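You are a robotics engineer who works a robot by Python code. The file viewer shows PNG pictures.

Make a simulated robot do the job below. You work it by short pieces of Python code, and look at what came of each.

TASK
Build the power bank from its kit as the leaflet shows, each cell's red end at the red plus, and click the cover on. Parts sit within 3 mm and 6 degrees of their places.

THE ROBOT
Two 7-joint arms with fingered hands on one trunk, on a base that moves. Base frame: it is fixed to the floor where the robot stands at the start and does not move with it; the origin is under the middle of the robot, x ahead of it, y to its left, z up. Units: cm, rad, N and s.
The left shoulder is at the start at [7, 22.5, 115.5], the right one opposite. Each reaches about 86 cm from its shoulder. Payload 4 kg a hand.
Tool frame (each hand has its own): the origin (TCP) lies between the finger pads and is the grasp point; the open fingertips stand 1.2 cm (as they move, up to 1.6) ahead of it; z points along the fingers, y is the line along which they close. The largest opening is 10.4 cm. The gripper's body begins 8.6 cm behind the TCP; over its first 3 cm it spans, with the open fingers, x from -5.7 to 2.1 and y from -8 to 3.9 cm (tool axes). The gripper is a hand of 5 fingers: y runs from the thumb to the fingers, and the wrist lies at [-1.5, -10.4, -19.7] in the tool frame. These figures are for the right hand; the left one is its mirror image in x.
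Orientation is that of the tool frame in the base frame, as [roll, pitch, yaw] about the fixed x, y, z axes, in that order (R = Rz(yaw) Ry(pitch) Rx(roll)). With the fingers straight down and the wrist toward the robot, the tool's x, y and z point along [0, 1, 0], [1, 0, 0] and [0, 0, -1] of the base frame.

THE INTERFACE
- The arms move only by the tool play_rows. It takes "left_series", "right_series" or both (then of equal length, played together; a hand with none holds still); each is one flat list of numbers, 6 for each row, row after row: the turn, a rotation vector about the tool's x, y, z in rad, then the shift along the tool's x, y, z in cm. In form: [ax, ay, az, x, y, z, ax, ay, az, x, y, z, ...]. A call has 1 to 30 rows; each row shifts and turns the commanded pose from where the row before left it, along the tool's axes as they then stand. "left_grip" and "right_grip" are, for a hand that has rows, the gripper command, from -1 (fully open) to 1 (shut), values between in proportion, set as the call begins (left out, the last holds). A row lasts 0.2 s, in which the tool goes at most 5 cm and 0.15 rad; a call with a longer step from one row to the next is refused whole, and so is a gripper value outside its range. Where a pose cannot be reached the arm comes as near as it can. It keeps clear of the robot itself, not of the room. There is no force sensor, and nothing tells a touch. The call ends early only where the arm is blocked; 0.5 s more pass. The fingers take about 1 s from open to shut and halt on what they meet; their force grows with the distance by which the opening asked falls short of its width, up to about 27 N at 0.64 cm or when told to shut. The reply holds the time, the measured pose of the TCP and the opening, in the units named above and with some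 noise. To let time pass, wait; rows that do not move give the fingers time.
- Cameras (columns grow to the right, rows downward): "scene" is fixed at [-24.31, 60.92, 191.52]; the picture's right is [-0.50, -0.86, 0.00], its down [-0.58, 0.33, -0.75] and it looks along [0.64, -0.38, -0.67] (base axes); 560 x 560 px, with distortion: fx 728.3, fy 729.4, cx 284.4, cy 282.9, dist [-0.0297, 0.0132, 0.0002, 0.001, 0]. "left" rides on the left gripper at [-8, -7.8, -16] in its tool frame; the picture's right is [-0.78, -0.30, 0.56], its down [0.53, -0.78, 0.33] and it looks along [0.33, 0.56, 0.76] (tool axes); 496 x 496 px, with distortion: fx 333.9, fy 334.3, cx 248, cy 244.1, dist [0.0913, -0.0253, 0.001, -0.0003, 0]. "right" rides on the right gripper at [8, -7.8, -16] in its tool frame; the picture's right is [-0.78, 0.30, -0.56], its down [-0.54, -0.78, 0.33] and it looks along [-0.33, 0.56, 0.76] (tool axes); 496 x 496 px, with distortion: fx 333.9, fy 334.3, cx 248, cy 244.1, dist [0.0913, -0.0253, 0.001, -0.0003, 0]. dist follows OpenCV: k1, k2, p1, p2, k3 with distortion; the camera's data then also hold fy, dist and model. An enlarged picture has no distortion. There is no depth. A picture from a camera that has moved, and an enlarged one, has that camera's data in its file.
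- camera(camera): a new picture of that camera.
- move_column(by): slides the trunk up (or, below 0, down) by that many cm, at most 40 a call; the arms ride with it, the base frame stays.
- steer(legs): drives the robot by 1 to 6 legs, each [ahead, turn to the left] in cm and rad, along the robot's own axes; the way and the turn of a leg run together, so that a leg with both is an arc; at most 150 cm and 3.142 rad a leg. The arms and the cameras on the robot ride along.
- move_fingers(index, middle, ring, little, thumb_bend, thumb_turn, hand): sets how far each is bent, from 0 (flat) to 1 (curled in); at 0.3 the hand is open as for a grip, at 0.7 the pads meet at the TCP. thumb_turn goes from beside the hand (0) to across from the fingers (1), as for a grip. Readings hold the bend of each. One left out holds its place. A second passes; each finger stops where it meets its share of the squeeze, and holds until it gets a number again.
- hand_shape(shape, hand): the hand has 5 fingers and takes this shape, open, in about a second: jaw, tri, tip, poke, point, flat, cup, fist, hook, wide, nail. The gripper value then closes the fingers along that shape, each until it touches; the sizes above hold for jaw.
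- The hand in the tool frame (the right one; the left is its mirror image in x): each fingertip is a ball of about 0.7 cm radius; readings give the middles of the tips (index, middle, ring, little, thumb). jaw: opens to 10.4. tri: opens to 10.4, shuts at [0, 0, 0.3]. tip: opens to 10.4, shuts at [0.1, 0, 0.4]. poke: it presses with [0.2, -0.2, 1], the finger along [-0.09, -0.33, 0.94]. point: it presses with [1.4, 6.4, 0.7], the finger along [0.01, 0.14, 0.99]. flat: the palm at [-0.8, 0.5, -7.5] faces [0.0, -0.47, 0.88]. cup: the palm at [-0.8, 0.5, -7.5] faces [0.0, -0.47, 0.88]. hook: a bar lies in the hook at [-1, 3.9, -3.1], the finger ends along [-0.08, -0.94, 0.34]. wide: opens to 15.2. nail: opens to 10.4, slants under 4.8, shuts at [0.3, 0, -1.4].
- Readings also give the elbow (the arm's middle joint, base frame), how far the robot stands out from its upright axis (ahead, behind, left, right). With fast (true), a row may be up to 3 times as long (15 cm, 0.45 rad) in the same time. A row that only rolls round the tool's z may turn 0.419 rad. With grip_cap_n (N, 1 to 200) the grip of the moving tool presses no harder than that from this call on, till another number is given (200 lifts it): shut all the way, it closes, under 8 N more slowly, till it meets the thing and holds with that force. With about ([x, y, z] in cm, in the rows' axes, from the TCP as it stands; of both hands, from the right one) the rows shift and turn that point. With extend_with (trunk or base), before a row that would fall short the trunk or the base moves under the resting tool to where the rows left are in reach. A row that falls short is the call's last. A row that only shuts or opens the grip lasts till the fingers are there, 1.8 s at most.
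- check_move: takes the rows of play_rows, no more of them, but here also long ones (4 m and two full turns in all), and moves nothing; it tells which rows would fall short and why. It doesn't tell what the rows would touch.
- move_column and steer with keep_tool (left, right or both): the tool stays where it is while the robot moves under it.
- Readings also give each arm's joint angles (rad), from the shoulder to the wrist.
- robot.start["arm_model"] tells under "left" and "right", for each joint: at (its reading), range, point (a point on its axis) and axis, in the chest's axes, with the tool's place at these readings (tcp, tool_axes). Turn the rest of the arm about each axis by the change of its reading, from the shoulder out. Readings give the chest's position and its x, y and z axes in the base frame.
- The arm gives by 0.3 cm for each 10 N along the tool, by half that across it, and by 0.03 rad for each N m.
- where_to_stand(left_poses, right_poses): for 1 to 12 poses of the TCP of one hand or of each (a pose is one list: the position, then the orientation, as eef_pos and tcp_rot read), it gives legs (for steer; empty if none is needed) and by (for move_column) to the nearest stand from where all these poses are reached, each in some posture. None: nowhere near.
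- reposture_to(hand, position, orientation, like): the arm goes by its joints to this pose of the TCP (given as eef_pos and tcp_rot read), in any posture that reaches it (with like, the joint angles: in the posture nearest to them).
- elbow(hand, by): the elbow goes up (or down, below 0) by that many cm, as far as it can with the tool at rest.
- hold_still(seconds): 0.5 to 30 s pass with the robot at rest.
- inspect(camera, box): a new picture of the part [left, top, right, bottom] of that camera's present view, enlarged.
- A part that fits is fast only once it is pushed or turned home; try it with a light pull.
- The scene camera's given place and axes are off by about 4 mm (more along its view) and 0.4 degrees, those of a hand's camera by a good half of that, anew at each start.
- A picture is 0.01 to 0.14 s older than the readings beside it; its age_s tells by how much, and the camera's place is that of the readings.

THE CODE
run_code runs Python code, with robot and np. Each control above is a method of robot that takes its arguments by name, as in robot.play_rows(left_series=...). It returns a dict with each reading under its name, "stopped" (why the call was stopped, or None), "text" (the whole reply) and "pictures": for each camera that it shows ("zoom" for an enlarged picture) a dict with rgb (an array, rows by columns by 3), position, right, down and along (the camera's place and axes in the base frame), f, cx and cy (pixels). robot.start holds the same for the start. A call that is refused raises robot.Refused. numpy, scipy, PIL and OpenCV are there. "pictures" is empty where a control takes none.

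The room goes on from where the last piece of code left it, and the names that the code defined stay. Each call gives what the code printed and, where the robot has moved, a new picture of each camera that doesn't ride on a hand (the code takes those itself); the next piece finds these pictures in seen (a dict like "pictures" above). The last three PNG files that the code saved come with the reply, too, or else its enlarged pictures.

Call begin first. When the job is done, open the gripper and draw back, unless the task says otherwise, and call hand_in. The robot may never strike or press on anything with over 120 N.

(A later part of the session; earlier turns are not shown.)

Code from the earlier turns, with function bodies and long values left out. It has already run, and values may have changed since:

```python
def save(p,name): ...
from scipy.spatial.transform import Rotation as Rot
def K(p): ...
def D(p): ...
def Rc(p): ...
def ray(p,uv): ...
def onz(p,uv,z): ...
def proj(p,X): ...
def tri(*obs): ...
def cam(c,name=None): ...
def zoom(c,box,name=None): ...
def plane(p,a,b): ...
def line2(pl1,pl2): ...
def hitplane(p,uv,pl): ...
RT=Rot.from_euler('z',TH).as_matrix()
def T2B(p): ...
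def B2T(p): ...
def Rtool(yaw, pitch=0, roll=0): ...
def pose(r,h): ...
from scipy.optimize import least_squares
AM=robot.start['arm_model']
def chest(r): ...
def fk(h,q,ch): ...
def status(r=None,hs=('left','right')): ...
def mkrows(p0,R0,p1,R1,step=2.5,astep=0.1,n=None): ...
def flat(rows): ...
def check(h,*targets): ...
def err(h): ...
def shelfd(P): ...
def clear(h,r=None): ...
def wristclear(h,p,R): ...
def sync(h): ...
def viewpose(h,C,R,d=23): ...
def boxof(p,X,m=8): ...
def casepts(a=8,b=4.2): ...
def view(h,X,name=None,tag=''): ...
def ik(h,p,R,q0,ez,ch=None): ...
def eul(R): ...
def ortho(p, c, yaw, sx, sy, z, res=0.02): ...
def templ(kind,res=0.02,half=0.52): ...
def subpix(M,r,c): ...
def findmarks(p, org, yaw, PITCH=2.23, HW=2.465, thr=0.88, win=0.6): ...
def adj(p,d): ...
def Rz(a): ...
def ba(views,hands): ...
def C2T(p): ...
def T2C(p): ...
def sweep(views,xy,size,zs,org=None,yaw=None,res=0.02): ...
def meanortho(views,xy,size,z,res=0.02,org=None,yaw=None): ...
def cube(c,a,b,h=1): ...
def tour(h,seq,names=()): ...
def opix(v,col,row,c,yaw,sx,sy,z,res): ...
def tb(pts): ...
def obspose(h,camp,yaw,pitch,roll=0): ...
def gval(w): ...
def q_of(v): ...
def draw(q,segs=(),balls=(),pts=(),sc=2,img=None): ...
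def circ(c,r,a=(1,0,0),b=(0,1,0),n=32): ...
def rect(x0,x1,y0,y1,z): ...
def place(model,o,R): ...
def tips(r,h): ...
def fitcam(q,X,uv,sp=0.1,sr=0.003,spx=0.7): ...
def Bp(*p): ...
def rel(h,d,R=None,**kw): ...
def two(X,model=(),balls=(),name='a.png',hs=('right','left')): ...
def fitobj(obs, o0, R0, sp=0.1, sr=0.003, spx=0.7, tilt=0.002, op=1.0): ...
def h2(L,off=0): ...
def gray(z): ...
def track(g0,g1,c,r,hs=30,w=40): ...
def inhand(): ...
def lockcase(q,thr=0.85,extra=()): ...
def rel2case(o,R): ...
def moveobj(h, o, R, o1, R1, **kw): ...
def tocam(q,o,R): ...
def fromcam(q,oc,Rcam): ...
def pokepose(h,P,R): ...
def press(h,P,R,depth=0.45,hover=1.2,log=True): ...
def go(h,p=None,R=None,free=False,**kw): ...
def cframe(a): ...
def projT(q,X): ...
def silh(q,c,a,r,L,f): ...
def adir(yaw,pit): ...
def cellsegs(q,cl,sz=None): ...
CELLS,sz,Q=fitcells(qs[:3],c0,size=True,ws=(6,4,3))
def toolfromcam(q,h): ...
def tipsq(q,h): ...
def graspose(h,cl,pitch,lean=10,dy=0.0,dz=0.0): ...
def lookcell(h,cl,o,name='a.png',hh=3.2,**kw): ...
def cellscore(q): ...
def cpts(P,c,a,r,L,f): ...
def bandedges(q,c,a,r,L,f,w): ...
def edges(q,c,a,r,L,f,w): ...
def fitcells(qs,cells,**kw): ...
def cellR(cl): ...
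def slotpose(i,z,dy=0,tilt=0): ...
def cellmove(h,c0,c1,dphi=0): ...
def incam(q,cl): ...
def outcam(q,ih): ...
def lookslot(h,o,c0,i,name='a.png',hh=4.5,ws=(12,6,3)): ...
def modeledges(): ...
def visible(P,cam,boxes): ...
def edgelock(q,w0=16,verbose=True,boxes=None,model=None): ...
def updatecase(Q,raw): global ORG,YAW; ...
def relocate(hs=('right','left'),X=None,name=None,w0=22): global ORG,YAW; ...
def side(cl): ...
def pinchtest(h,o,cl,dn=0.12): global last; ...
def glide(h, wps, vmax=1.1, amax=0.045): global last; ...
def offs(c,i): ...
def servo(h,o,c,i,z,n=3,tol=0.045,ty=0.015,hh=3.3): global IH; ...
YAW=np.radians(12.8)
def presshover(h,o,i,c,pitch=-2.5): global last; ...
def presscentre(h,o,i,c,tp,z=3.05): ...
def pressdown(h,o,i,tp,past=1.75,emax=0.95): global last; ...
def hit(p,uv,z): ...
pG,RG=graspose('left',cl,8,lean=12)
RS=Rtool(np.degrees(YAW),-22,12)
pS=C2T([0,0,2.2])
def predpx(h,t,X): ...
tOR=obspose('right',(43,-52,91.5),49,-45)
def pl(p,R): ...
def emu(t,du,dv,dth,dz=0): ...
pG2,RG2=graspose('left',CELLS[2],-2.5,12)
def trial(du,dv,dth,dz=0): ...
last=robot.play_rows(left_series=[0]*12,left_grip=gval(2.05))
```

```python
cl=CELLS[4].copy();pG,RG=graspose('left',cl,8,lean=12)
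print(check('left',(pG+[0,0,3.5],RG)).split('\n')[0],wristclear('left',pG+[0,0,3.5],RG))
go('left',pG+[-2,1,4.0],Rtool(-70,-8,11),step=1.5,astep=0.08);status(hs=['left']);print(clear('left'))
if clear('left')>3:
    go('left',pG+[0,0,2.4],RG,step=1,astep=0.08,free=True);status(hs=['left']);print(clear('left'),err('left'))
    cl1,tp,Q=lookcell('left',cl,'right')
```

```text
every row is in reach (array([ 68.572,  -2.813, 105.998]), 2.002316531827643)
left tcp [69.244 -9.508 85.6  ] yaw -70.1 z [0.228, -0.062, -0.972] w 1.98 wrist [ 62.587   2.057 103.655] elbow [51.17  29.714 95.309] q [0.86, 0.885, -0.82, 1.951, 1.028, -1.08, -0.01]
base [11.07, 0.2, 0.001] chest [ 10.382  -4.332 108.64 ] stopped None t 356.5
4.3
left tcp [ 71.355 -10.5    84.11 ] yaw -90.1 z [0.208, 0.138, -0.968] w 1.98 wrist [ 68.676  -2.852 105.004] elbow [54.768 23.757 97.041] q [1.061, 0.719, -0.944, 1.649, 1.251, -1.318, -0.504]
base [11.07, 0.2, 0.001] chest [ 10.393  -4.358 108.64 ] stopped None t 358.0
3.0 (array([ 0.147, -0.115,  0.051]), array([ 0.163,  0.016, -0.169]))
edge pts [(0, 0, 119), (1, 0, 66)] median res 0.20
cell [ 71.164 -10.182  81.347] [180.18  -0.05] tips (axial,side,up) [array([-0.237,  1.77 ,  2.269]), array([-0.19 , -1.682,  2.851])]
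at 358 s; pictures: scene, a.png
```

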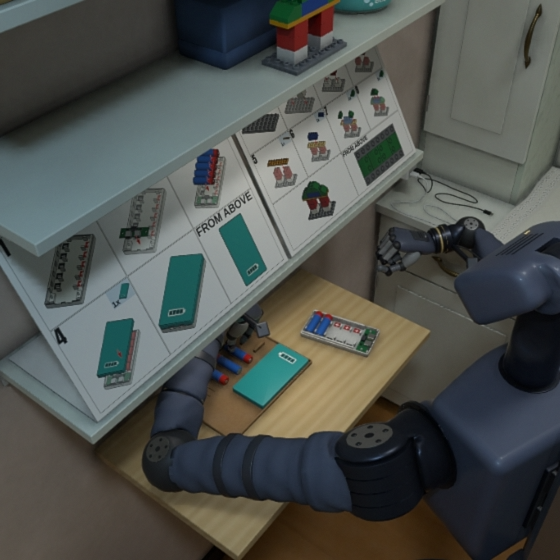

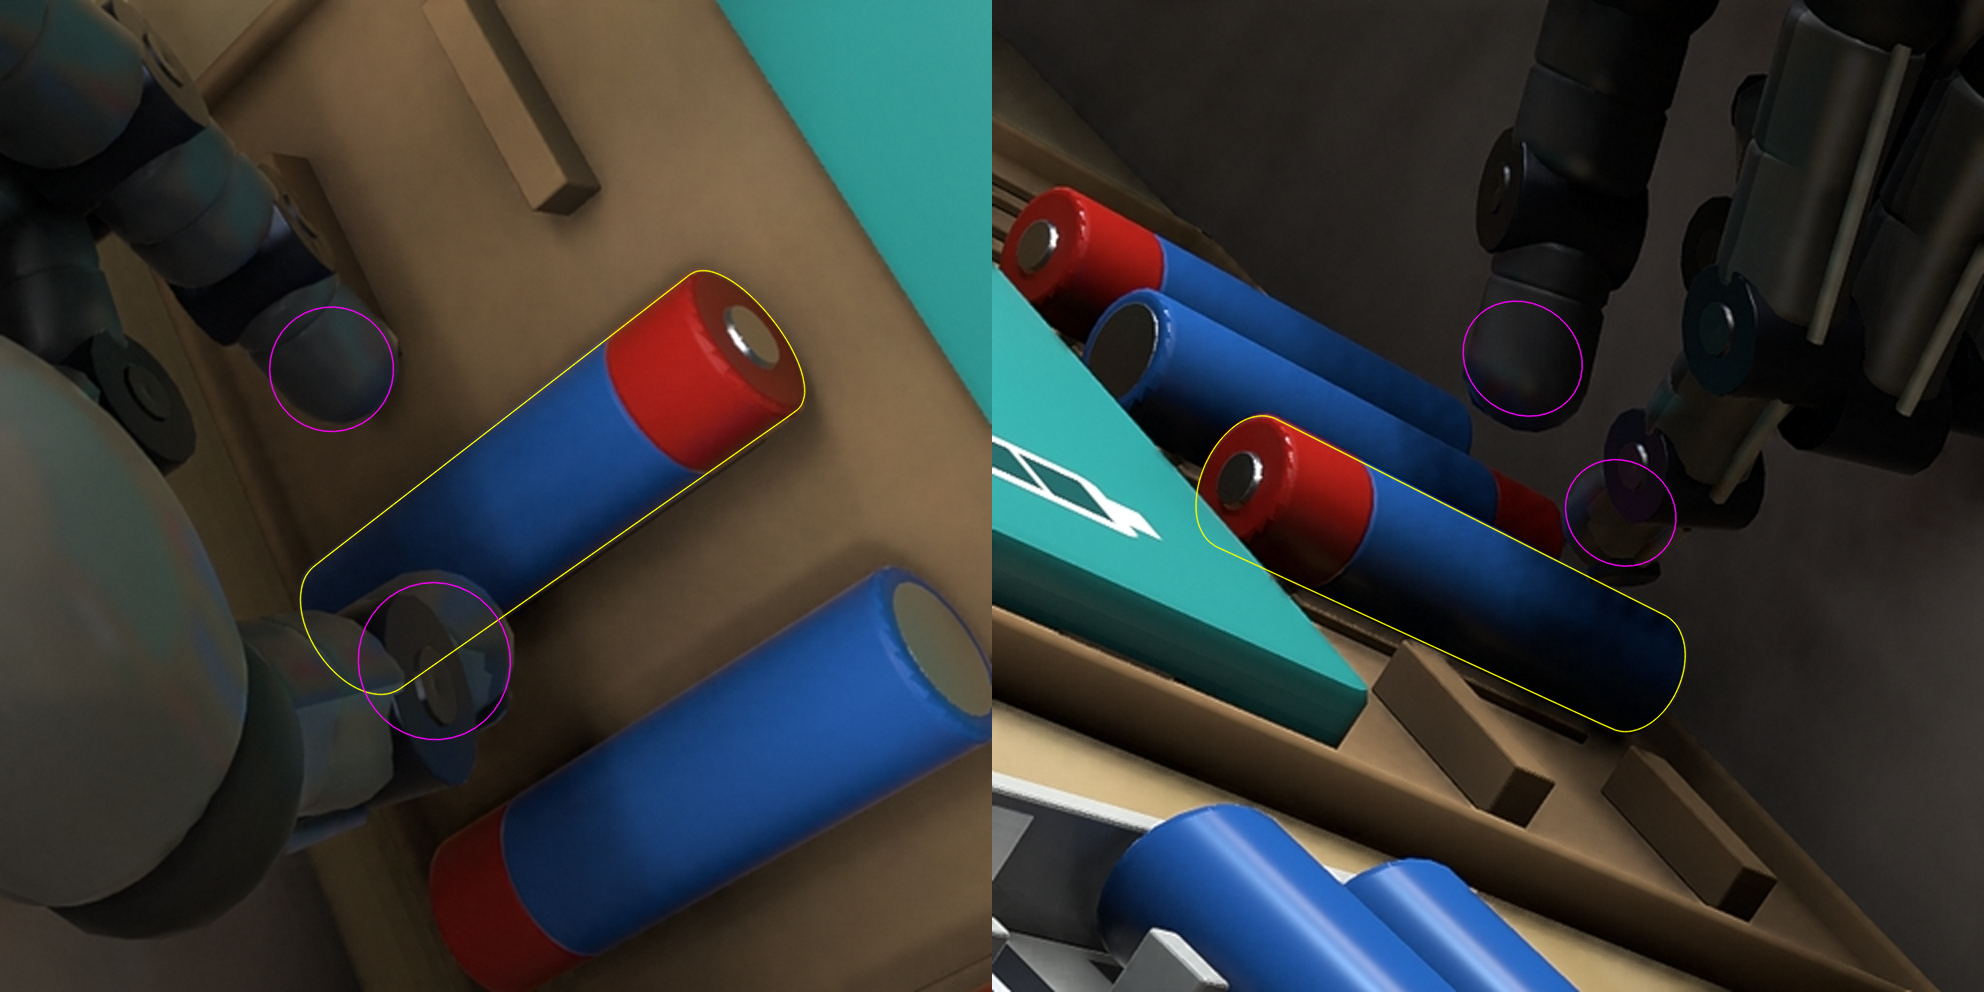

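```python
def tiprel(c,tp):
    a,b,n=cframe(adir(*c[3:]));return [np.array([a@(t-c[:3]),b@(t-c[:3]),n@(t-c[:3])]) for t in tp],(a,b,n)
def adjust(h,c,tp,up,side=0.0,ax=0.0):
    t,(a,b,n)=tiprel(c,tp);m=(t[0]+t[1])/2
    rel(h,a*(ax-m[0])+b*(side-m[1])+n*(up-m[2]),step=0.4)
adjust('left',cl1,tp,1.3,side=0.0)
cl1,tp,Q=lookcell('left',cl1,'right',hh=2.2)
adjust('left',cl1,tp,0.3,side=0.0)
cl1,tp,Q=lookcell('left',cl1,'right',hh=1.6);print(err('left'))
```

```text
edge pts [(0, 0, 100), (1, 0, 54)] median res 0.23
cell [ 71.094 -10.189  81.233] [180.373  -0.065] tips (axial,side,up) [array([0.118, 1.708, 0.944]), array([ 0.163, -1.746,  1.516])]
edge pts [(0, 0, 102), (1, 0, 56)] median res 0.24
cell [ 71.148 -10.215  81.305] [180.027  -0.031] tips (axial,side,up) [array([-0.104,  1.652,  0.081]), array([-0.035, -1.802,  0.652])]
(array([ 0.04 , -0.022, -0.009]), array([-0.009, -0.093, -0.033]))
at 360 s; pictures: scene, a.png
```

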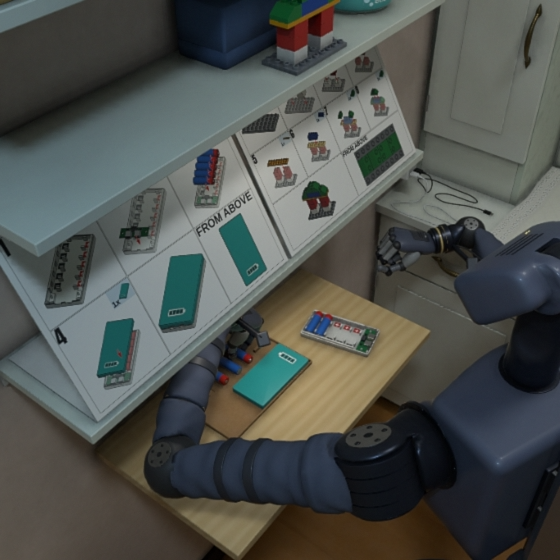

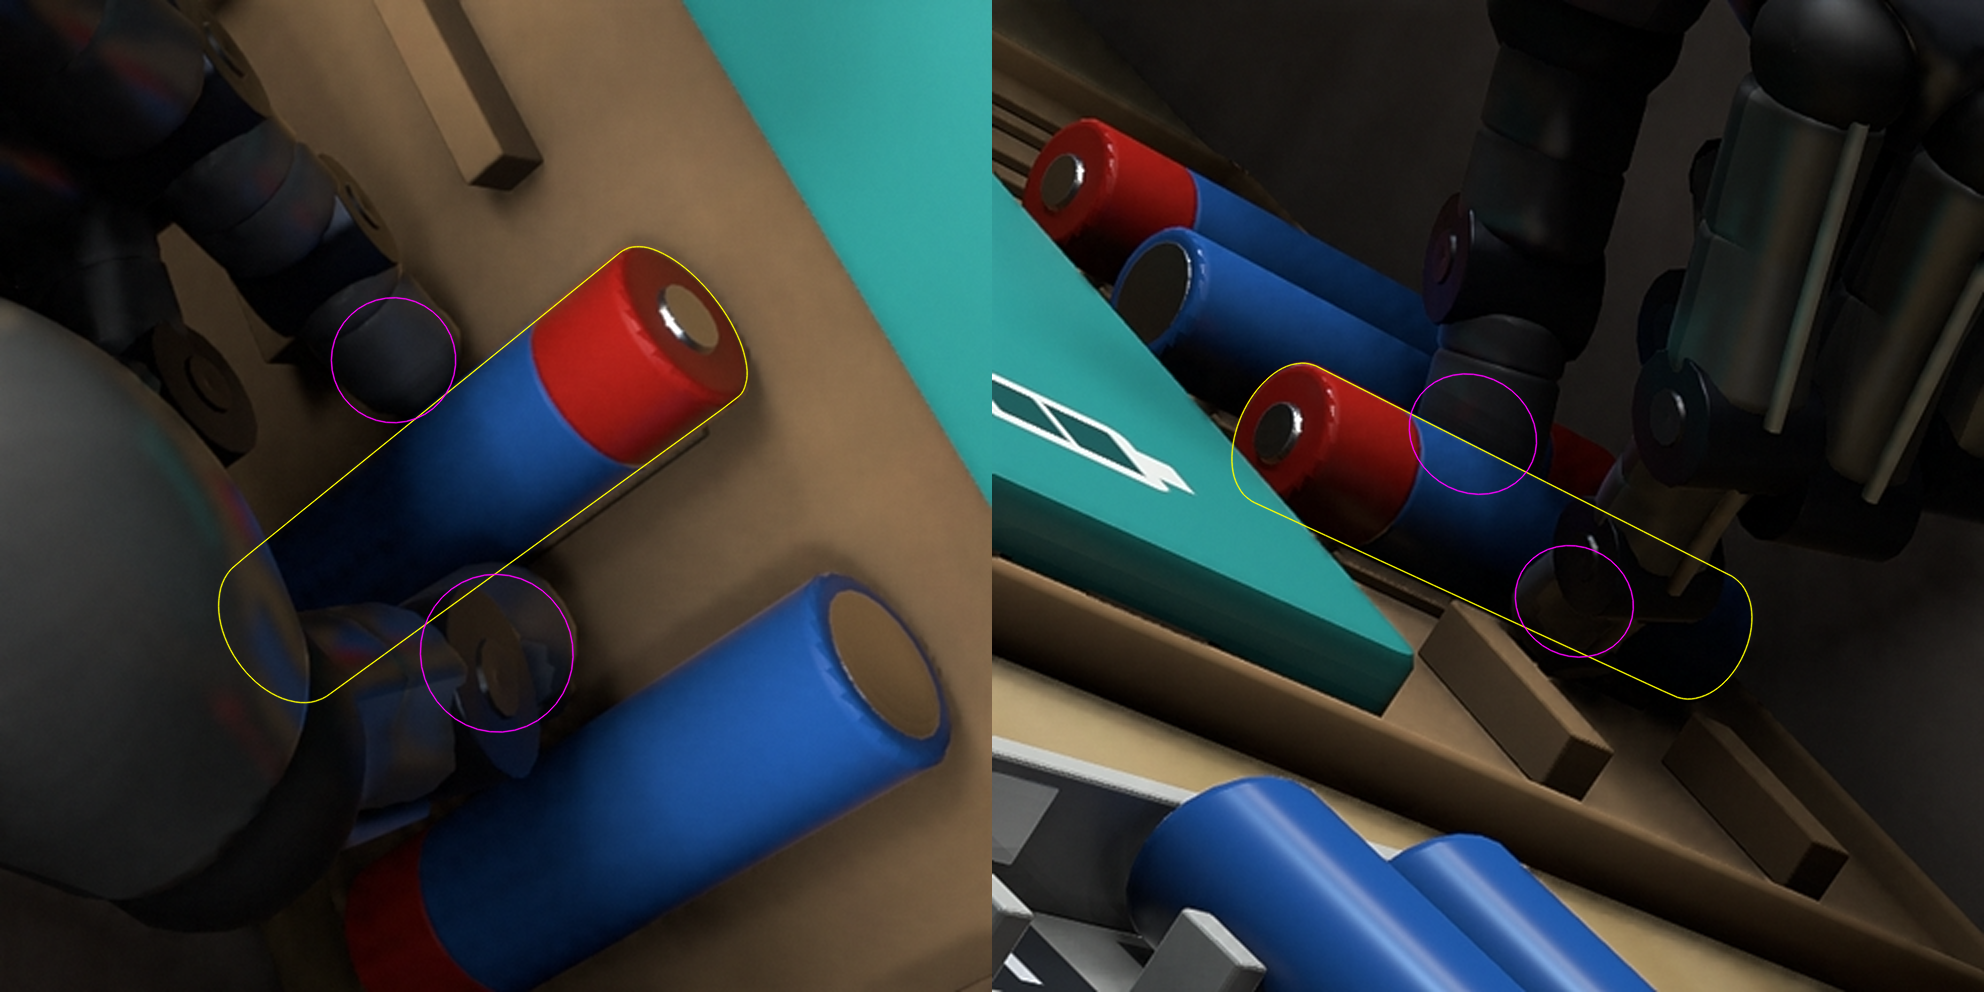

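```python
rel('left',[-0.05,-0.05,-0.15])
cl2,IH=pinchtest('left','right',cl1,dn=0.2)
```

```text
(array([-0.106, -0.129,  0.251]), array([-0.296, -0.314, -0.092]))
1.3 [[0.0, 1.41, 0.39], [0.77, -0.32, -5.64], [2.47, -0.62, -6.35], [3.71, -0.58, -7.09], [-0.05, -1.4, 0.29]] (array([-0.286, -0.119,  0.371]), array([-0.403, -0.139, -0.116]))
edge pts [(0, 0, 90), (1, 0, 72)] median res 0.20
cell [ 71.161 -10.523  81.443] [180.712   0.567] tips (axial,side,up) [array([0.168, 1.358, 0.087]), array([ 0.141, -1.542,  0.646])]
edge pts [(0, 0, 99), (1, 0, 68)] median res 0.22
cell [ 71.192 -10.541  81.452] [179.568   0.665] tips (axial,side,up) [array([0.153, 1.365, 0.083]), array([ 0.185, -1.536,  0.641])]
slip [-0.009  0.009  0.001] [ 0.355  0.887 -0.614]
at 368 s; pictures: scene, a.png
```

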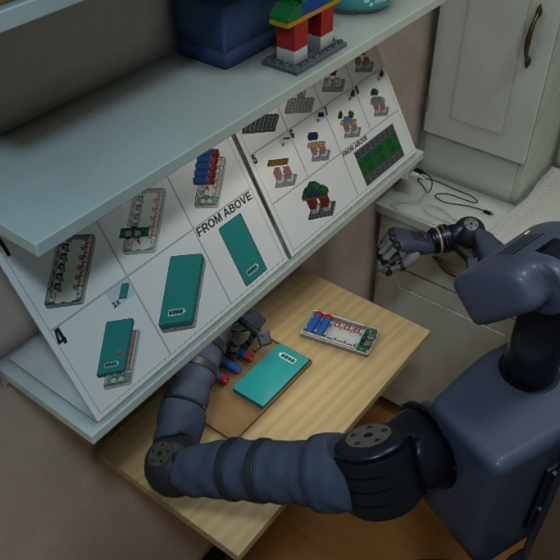

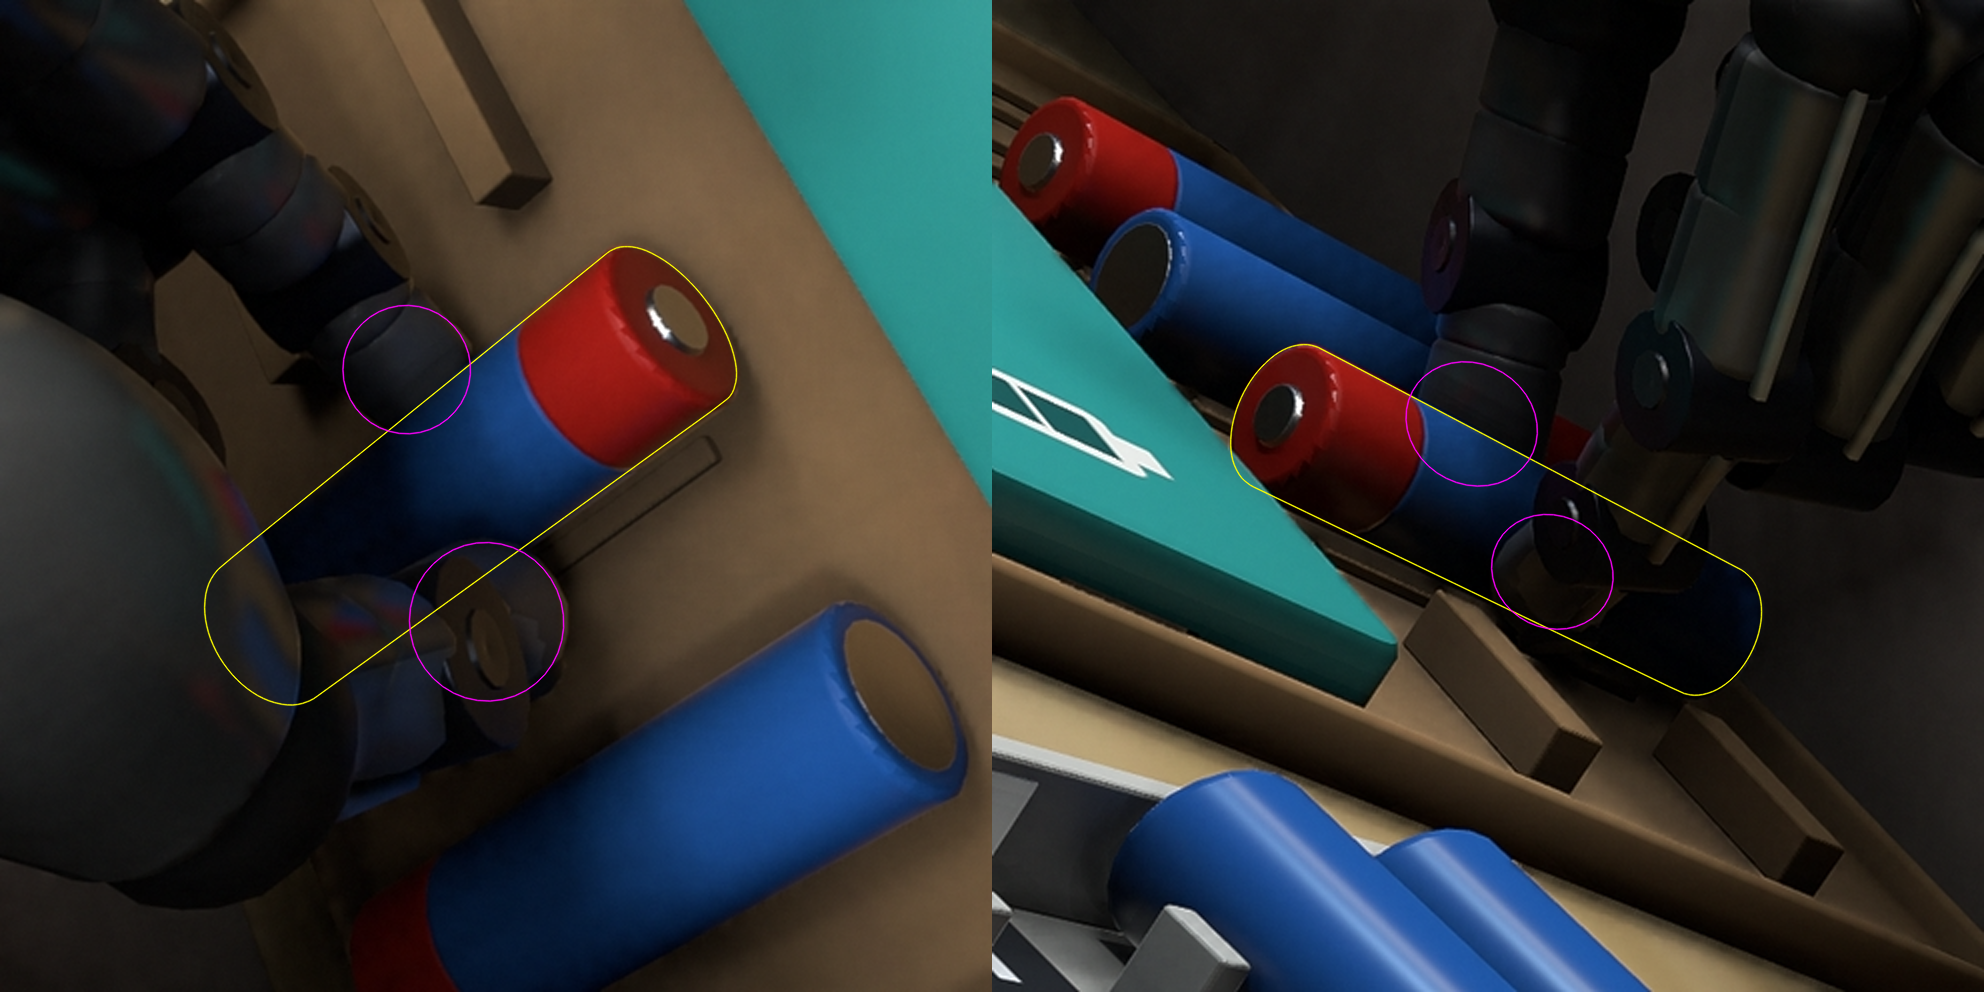

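```python
rel('left',[0,0.25,0.45],step=0.2)
c3,tp,Q=lookcell('left',cl2+[0,0.25,0.4,0,0],'right',hh=1.2,tiltsd=0.1);i3=incam(Q[0],c3);print('slip',i3[0]-IH[0],last['left_width'],last['left_fingertips'],err('left'))
```

```text
edge pts [(0, 0, 92), (1, 0, 82)] median res 0.23
cell [ 71.149 -10.272  81.972] [180.832   0.639] tips (axial,side,up) [array([0.158, 1.374, 0.077]), array([ 0.045, -1.63 ,  0.681])]
slip [ 0.018 -0.006 -0.022] 1.31 [[-0.08, 1.55, 0.44], [0.81, -0.29, -5.44], [2.46, -0.63, -6.12], [3.64, -0.73, -6.64], [0.03, -1.51, 0.28]] (array([-0.061, -0.116, -0.029]), array([-0.009, -0.093,  0.025]))
at 369 s; pictures: scene, a.png
```

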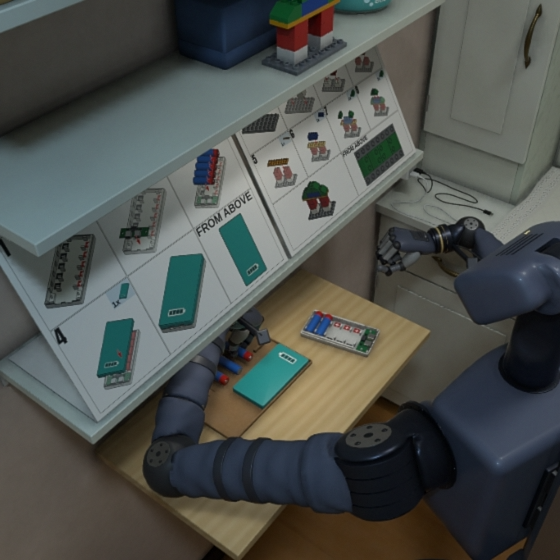

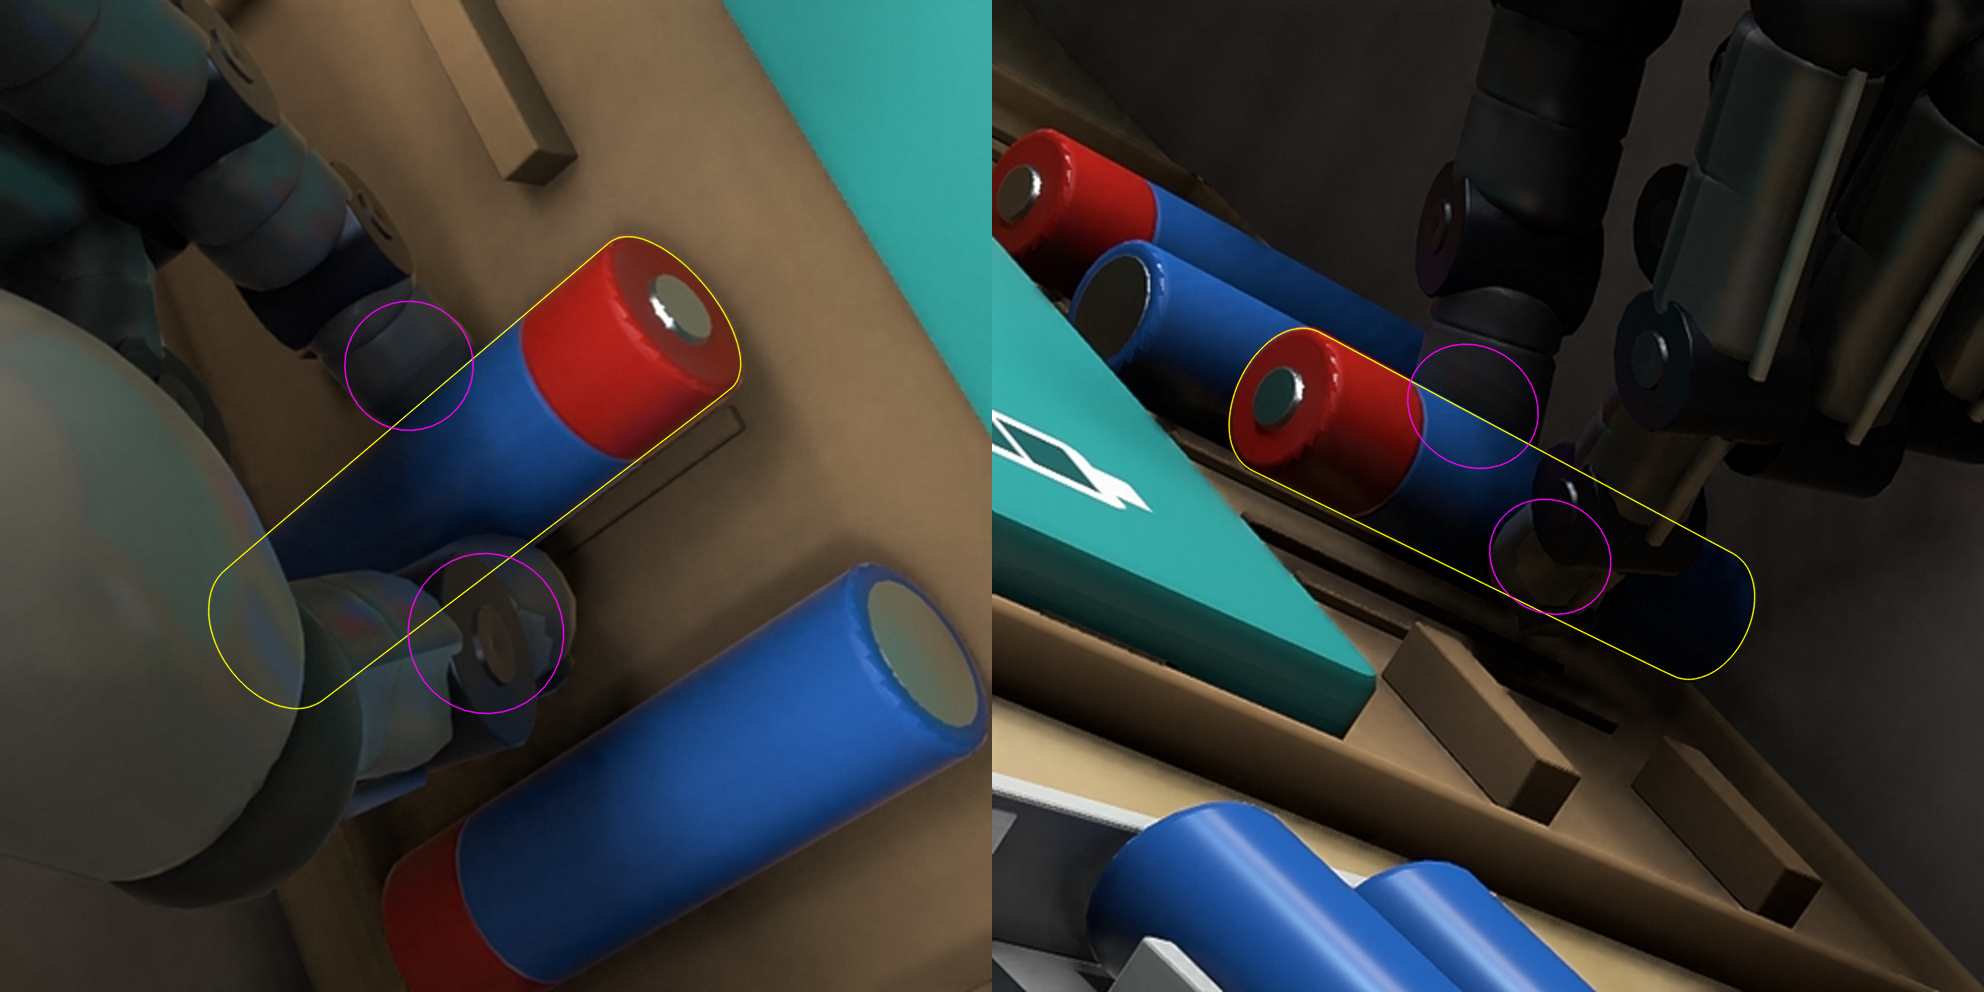

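```python
last=robot.hold_still(seconds=10)
c4,tp,Q=lookcell('left',c3,'right',hh=1.2,tiltsd=0.1);i4=incam(Q[0],c4);print('slip',i4[0]-i3[0],np.degrees(i4[1]-i3[1]),last['left_width'],last['left_fingertips'])
IH=i4
for dphi in(-28,28):
    tS=cellmove('left',c4,slotpose(2,3.3),dphi);Rr=RT.T@tS[1];print(dphi,T2C(tS[0]),Rot.from_matrix(Rtool(np.degrees(YAW)).T@tS[1]).as_euler('XYZ',degrees=True))
```

```text
edge pts [(0, 0, 91), (1, 0, 80)] median res 0.26
cell [ 71.149 -10.265  81.973] [180.858   0.649] tips (axial,side,up) [array([0.151, 1.38 , 0.066]), array([ 0.037, -1.623,  0.671])]
slip [ 0.    -0.001 -0.015] [-0.009 -0.013  0.003] 1.31 [[-0.08, 1.55, 0.44], [0.81, -0.29, -5.44], [2.46, -0.63, -6.12], [3.64, -0.73, -6.64], [0.03, -1.51, 0.28]]
-28 [-0.42  -0.068  3.865] [-20.151  12.754   0.724]
28 [ 0.233 -0.068  3.964] [35.849 12.754  0.724]
at 379 s; pictures: scene, a.png
```

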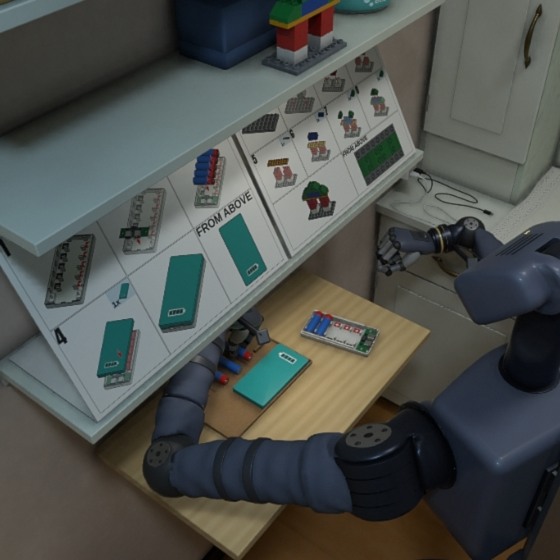

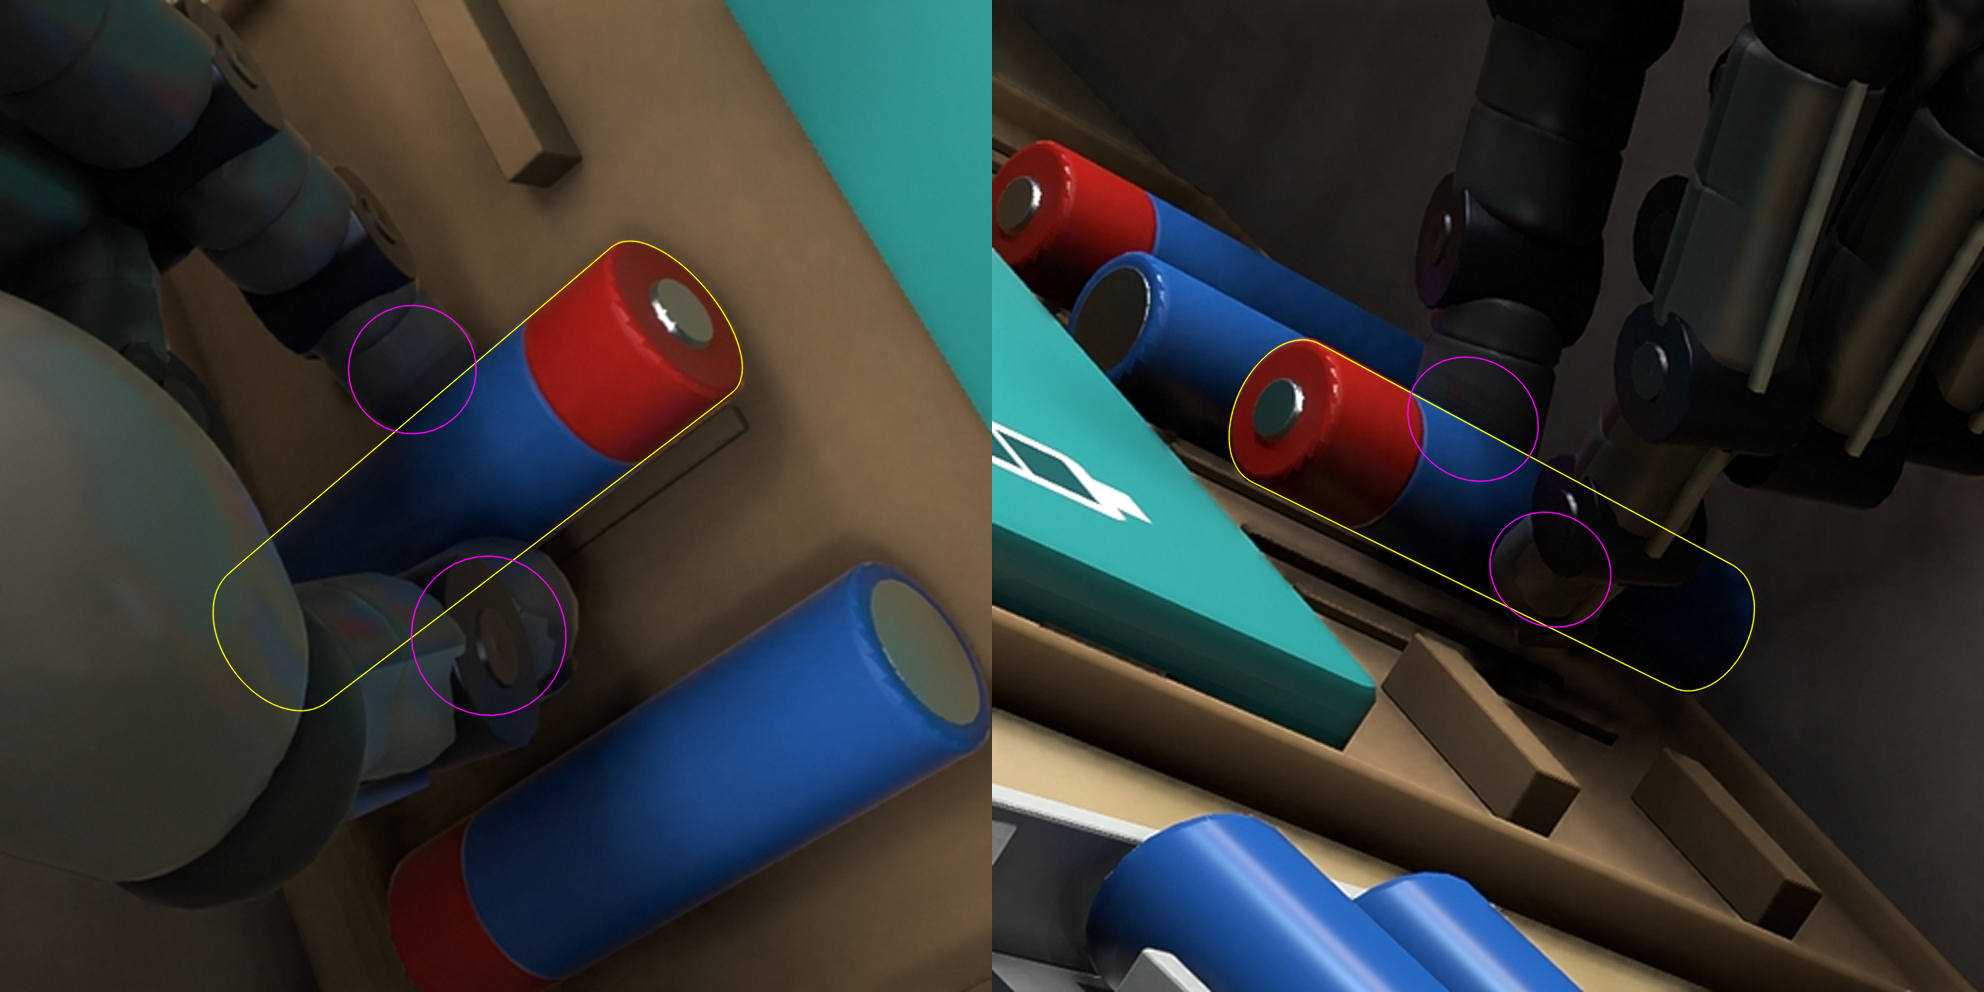

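```python
def carry(h,c,i,dphi,via=(64.5,-19.5),z=83.5):
    s=slotpose(i,3.3);da=(s[3]-c[3]+np.pi)%(2*np.pi)-np.pi
    pu=cellmove(h,c,np.r_[c[:2],z-0.1,c[3],0]);mid=cellmove(h,c,np.r_[via,z,c[3]+da/2,0],dphi/2);tS=cellmove(h,c,s,dphi)
    t=check(h,pu,mid,tS).split('\n')[0];print(t,np.degrees(da))
    return pu,mid,tS,t.startswith('every')
pu,mid,tS,ok=carry('left',c4,2,-28)
if ok:
    glide('left',[pu,mid])
    if clear('left')>2 and last['left_width']>1.0: glide('left',[tS])
    status()
    c,Q=lookslot('left','right',None,2)
```

```text
every row is in reach 101.94232706761221
glide left 1.49 clear 6.0 elbow [53.842 15.189 91.69 ] [ 0.035 -0.099 -0.029] [ 0.025 -0.187  0.019]
STOP/extra stopped in row 22 (left hand): the arm was blocked; the commanded pose is now the measured one {'stopped in row 22 (left hand)': 'the arm was blocked; the commanded pose is now the measured one'}
glide left 1.33 clear 2.2 elbow [ 53.34   -3.658 104.92 ] [ 0.218  0.794 -1.537] [ 0.409  1.872 -4.834]
left tcp [ 59.323 -27.265  82.62 ] yaw 7.0 z [0.272, 0.273, -0.923] w 1.33 wrist [ 43.682 -32.241  97.941] elbow [ 53.271  -3.599 105.193] q [1.484, -0.103, -1.803, 1.445, 0.761, -2.004, 1.951]
right tcp [ 59.93  -44.938  85.37 ] yaw 48.5 z [0.468, 0.533, -0.705] w 0.01 wrist [ 46.758 -61.953  91.955] elbow [ 18.381 -50.435  86.777] q [0.632, 0.557, -0.267, 1.25, 1.965, -1.241, -1.286]
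base [11.09, 0.2, 0.001] chest [ 10.261  -4.26  108.46 ] stopped stopped in row 22 (left hand): the arm was blocked; the commanded pose is now the measured one t 389.4
edgelock shift [ -6. -10.] pts 644 of 816 med res 0.48 [ 0.139  0.141 -0.19 ] [-0.16  -0.118  0.013]
edgelock shift [ 6. -1.] pts 479 of 565 med res 0.56 [-0.172  0.055 -0.077] [0.016 0.014 0.022]
edge pts [(0, 0, 27), (1, 0, 46)] median res 0.18
cell in case [0.07  0.868 1.856] yaw,tilt [-2.823 -8.445] in-hand predicted [0.284 0.978 1.667]
at 389 s; pictures: scene, a.png
```

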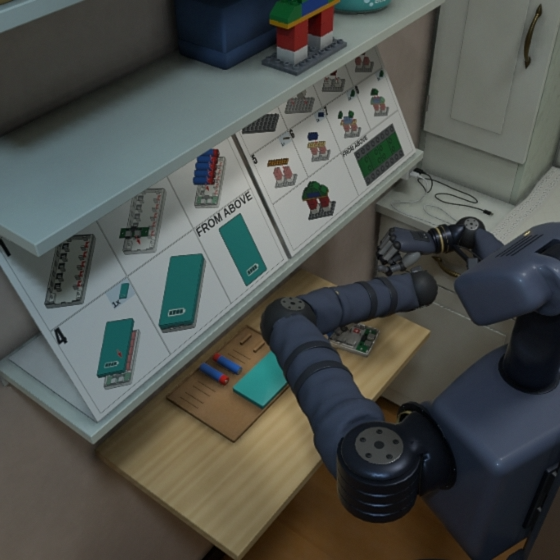

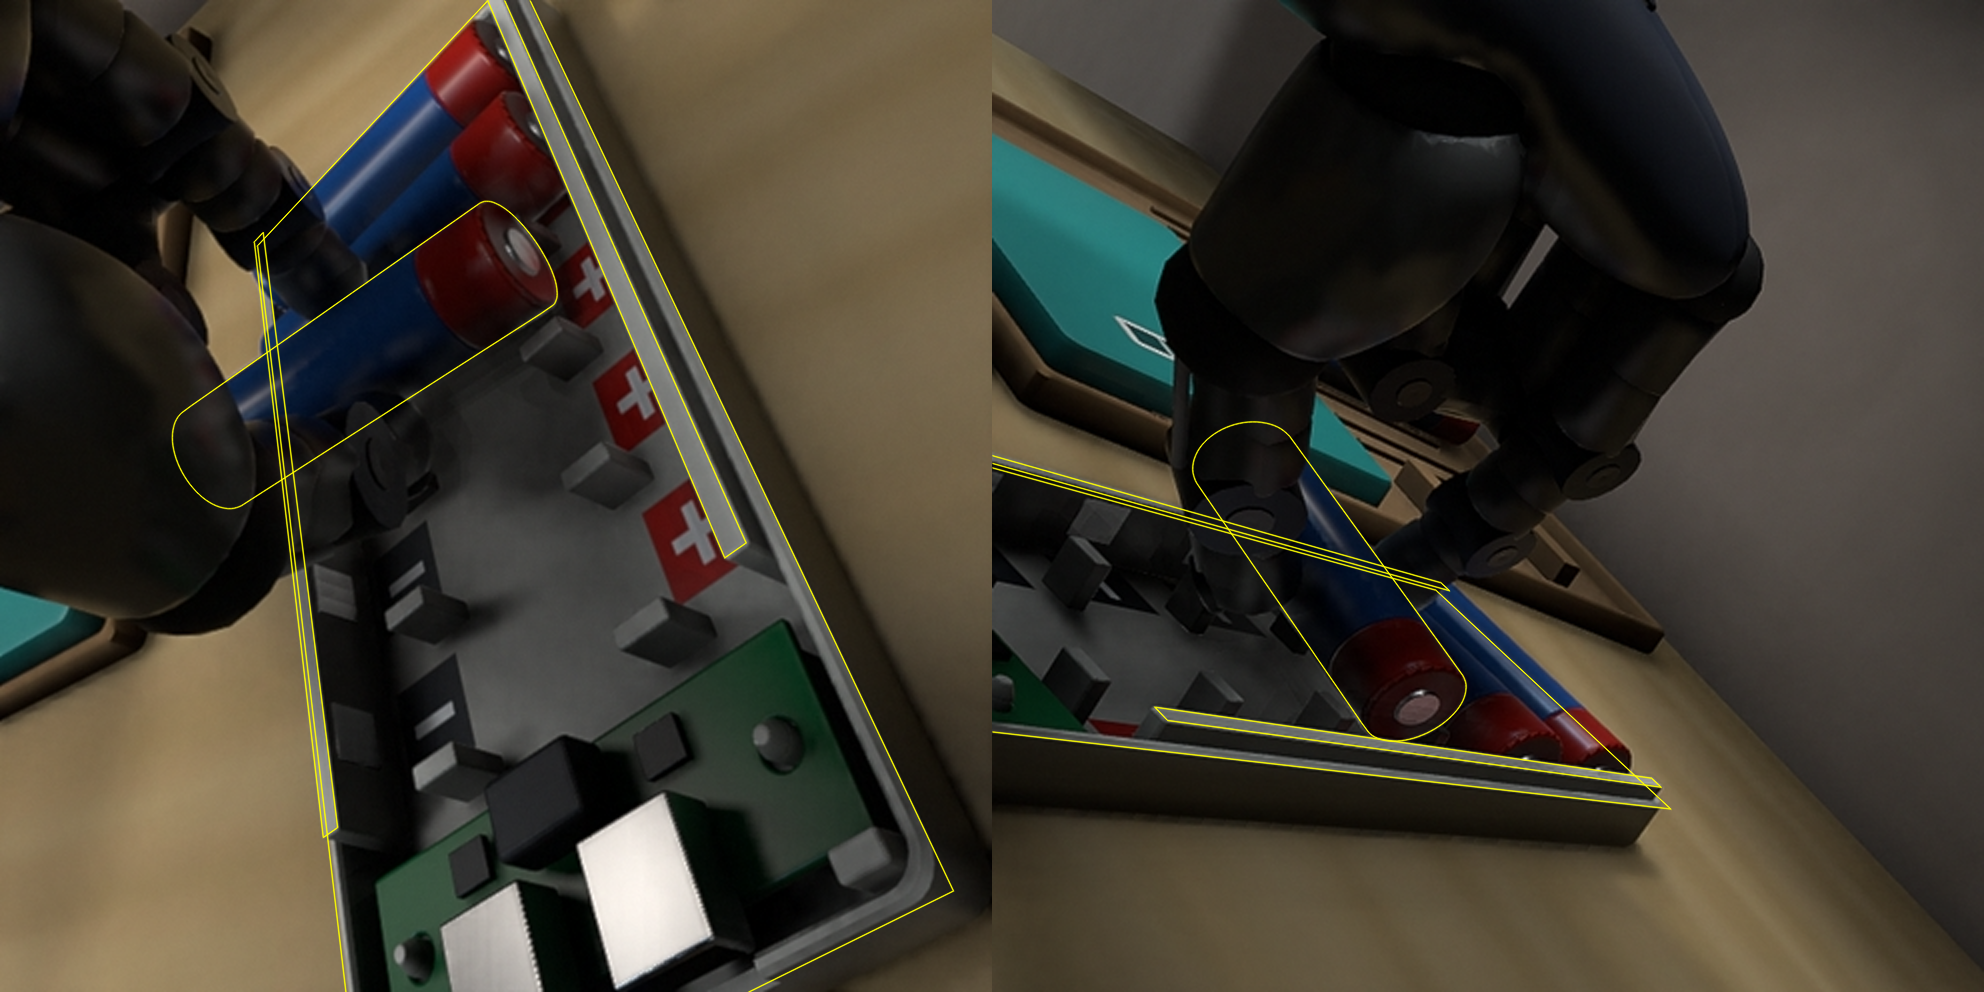

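```python
print(last['text'])
am=robot.start['arm_model']['left']
for k,v in am.items(): print(k,v)
z=zoom('scene',[200,230,420,450],'a.png')
```

```text
clock: 389.4
left_eef_pos: [65.25, -2.26, 82.62]
left_tcp_rot: [2.815, -0.228, 2.165]
left_width: 1.33
left_shape: tip
left_bend: [0.63, 0.97, 0.99, 1.0, 0.66, 1.0]
left_fingertips: [[0.06, 1.53, 0.38], [0.81, -0.29, -5.44], [2.46, -0.63, -6.12], [3.64, -0.73, -6.64], [0.03, -1.4, 0.36]]
left_joint angles: [1.484, -0.103, -1.803, 1.445, 0.761, -2.004, 1.951]
left_elbow: [50.62, 17.21, 104.92]
right_eef_pos: [72.63, -18.33, 85.37]
right_tcp_rot: [2.353, -0.002, 2.815]
right_width: 0.01
right_shape: fist
right_bend: [1.0, 1.0, 1.0, 1.0, 0.85, 0.85]
right_fingertips: [[0.51, -0.55, -5.84], [-0.88, -0.77, -5.77], [-2.63, -1.0, -6.29], [-3.69, -0.95, -6.71], [1.99, 1.84, -1.85]]
right_joint angles: [0.632, 0.557, -0.267, 1.25, 1.965, -1.241, -1.286]
right_elbow: [36.85, -39.51, 86.74]
left joints allow a turn about the tool's z of: [3.491, -0.698]
trunk travel left (down, up): [-58.0, 36.0]
robot x, y, heading: [11.09, 0.2, 0.001]
stands out: [66.0, 27.0, 30.8, 46.7]
chest position: [11.11, 0.03, 108.46]
chest axes: [[1.0, 0.0014, 0.0], [-0.0014, 1.0, 0.0002], [0.0, -0.0002, 1.0]]
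stopped in row 22 (left hand): the arm was blocked; the commanded pose is now the measured one
at [0.54734, 0.75294, -0.11606, 2.40751, 0.82205, -2.00538, 0.67143]
range [[-1.15192, 2.96706], [-0.40143, 2.56563], [-2.56563, 2.56563], [0.03491, 2.51327], [-2.86234, 2.86234], [-2.00713, 2.00713], [-3.00197, 3.00197]]
point [[6.98, 15.49, 0.01], [6.98, 22.49, 0.01], [10.74, 29.26, -6.16], [21.3, 44.89, -19.65], [26.24, 40.08, -12.24], [32.85, 28.18, 3.85], [36.16, 28.18, -0.54]]
axis [[0.0, -1.0, -0.0001], [0.8538, 0.0, 0.5206], [-0.3799, -0.6838, 0.623], [0.2546, -0.7248, -0.6402], [-0.3138, 0.5643, -0.7636], [-0.4967, -0.7829, -0.3745], [-0.6019, -0.0001, 0.7986]]
slides [False, False, False, False, False, False, False]
tcp [43.3, 26.69, -15.87]
tool_axes [[-0.0001, 1.0, 0.0001], [1.0, 0.0001, 0.0001], [0.0001, 0.0001, -1.0]]
at 389 s; pictures: a.png
```

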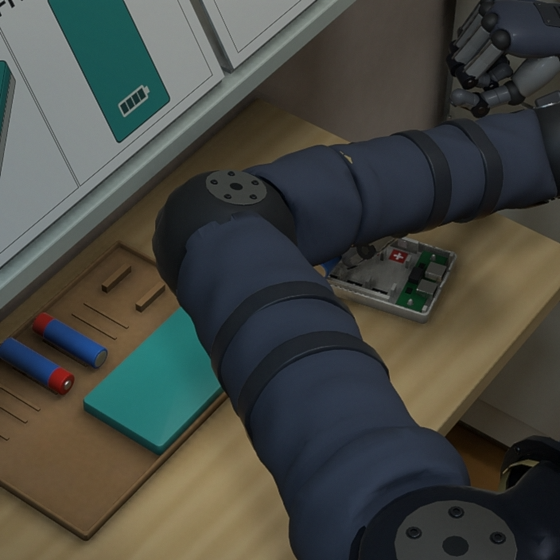

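```python
RNG={h:np.array(AM[h]['range']) for h in AM}
def ik(h,p,R,q0,ch,ez=None,w=0.0,lim=True):
    def f(q):
        t,Rt,pts=fk(h,q,ch);r=[t-p,Rot.from_matrix(Rt@R.T).as_rotvec()*20,(q-q0)*0.01]
        if ez is not None: r.append([(pts[3][2]-ez)*0.2])
        return np.concatenate(r)
    lo,hi=(RNG[h][:,0],RNG[h][:,1]) if lim else (np.full(7,-9.),np.full(7,9.))
    s=least_squares(f,np.clip(q0,lo+1e-3,hi-1e-3),bounds=(lo,hi));t,Rt,pts=fk(h,s.x,ch)
    return s.x,np.linalg.norm(s.fun[:6]),B2T(pts[3]),B2T(pts[5])
def sweep(h,t,q0,ch,ezs=range(80,118,4)):
    q=np.array(q0,float)
    for ez in ezs:
        q,e,el,wr=ik(h,T2B(t[0]),t[1],q,ch,ez,lim=False);m=np.minimum(q-RNG[h][:,0],RNG[h][:,1]-q)
        print(ez,q.round(2),'e %.2f'%e,'elbow',el.round(1),'margin %.2f (j%d)'%(m.min(),m.argmin()+1),'shelf %.1f'%(shelfd(el)[0]-4.8))
q0=np.array(last['left_joint angles']);ch=chest(last)
sweep('left',tS,q0,ch,range(116,76,-4))
```

```text
116 [ 1.86 -0.33 -2.21  1.35  1.35 -1.7   2.19] e 0.00 elbow [ 48.2  -8.9 116. ] margin 0.07 (j2) shelf 2.6
112 [ 1.71 -0.24 -2.04  1.35  1.12 -1.87  2.13] e 0.00 elbow [ 50.7  -7.1 112. ] margin 0.14 (j6) shelf 0.1
108 [ 1.57 -0.19 -1.88  1.35  0.91 -2.    2.04] e 0.00 elbow [ 51.9  -5.9 108. ] margin 0.01 (j6) shelf 0.5
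104 [ 1.44 -0.15 -1.72  1.35  0.69 -2.1   1.93] e 0.00 elbow [ 52.2  -5.  104. ] margin -0.09 (j6) shelf 3.7
100 [ 1.31 -0.14 -1.57  1.35  0.44 -2.18  1.79] e 0.00 elbow [ 51.6  -4.4 100. ] margin -0.17 (j6) shelf 7.7
96 [ 1.16 -0.16 -1.4   1.35  0.16 -2.22  1.61] e 0.00 elbow [50.1 -4.2 96. ] margin -0.21 (j6) shelf 11.9
92 [ 1.01 -0.2  -1.22  1.35 -0.17 -2.22  1.4 ] e 0.00 elbow [47.5 -4.4 92. ] margin -0.21 (j6) shelf 16.6
88 [ 0.82 -0.29 -1.    1.35 -0.57 -2.14  1.15] e 0.00 elbow [42.9 -5.4 88. ] margin -0.13 (j6) shelf 22.2
84 [ 0.55 -0.51 -0.67  1.36 -1.1  -1.88  0.89] e 0.06 elbow [33.7 -8.2 85.3] margin -0.11 (j2) shelf 29.6
80 [ 0.55 -0.5  -0.67  1.37 -1.1  -1.88  0.89] e 0.22 elbow [33.6 -8.1 85.1] margin -0.10 (j2) shelf 29.8
at 389 s; pictures: none, as the robot has not moved
```

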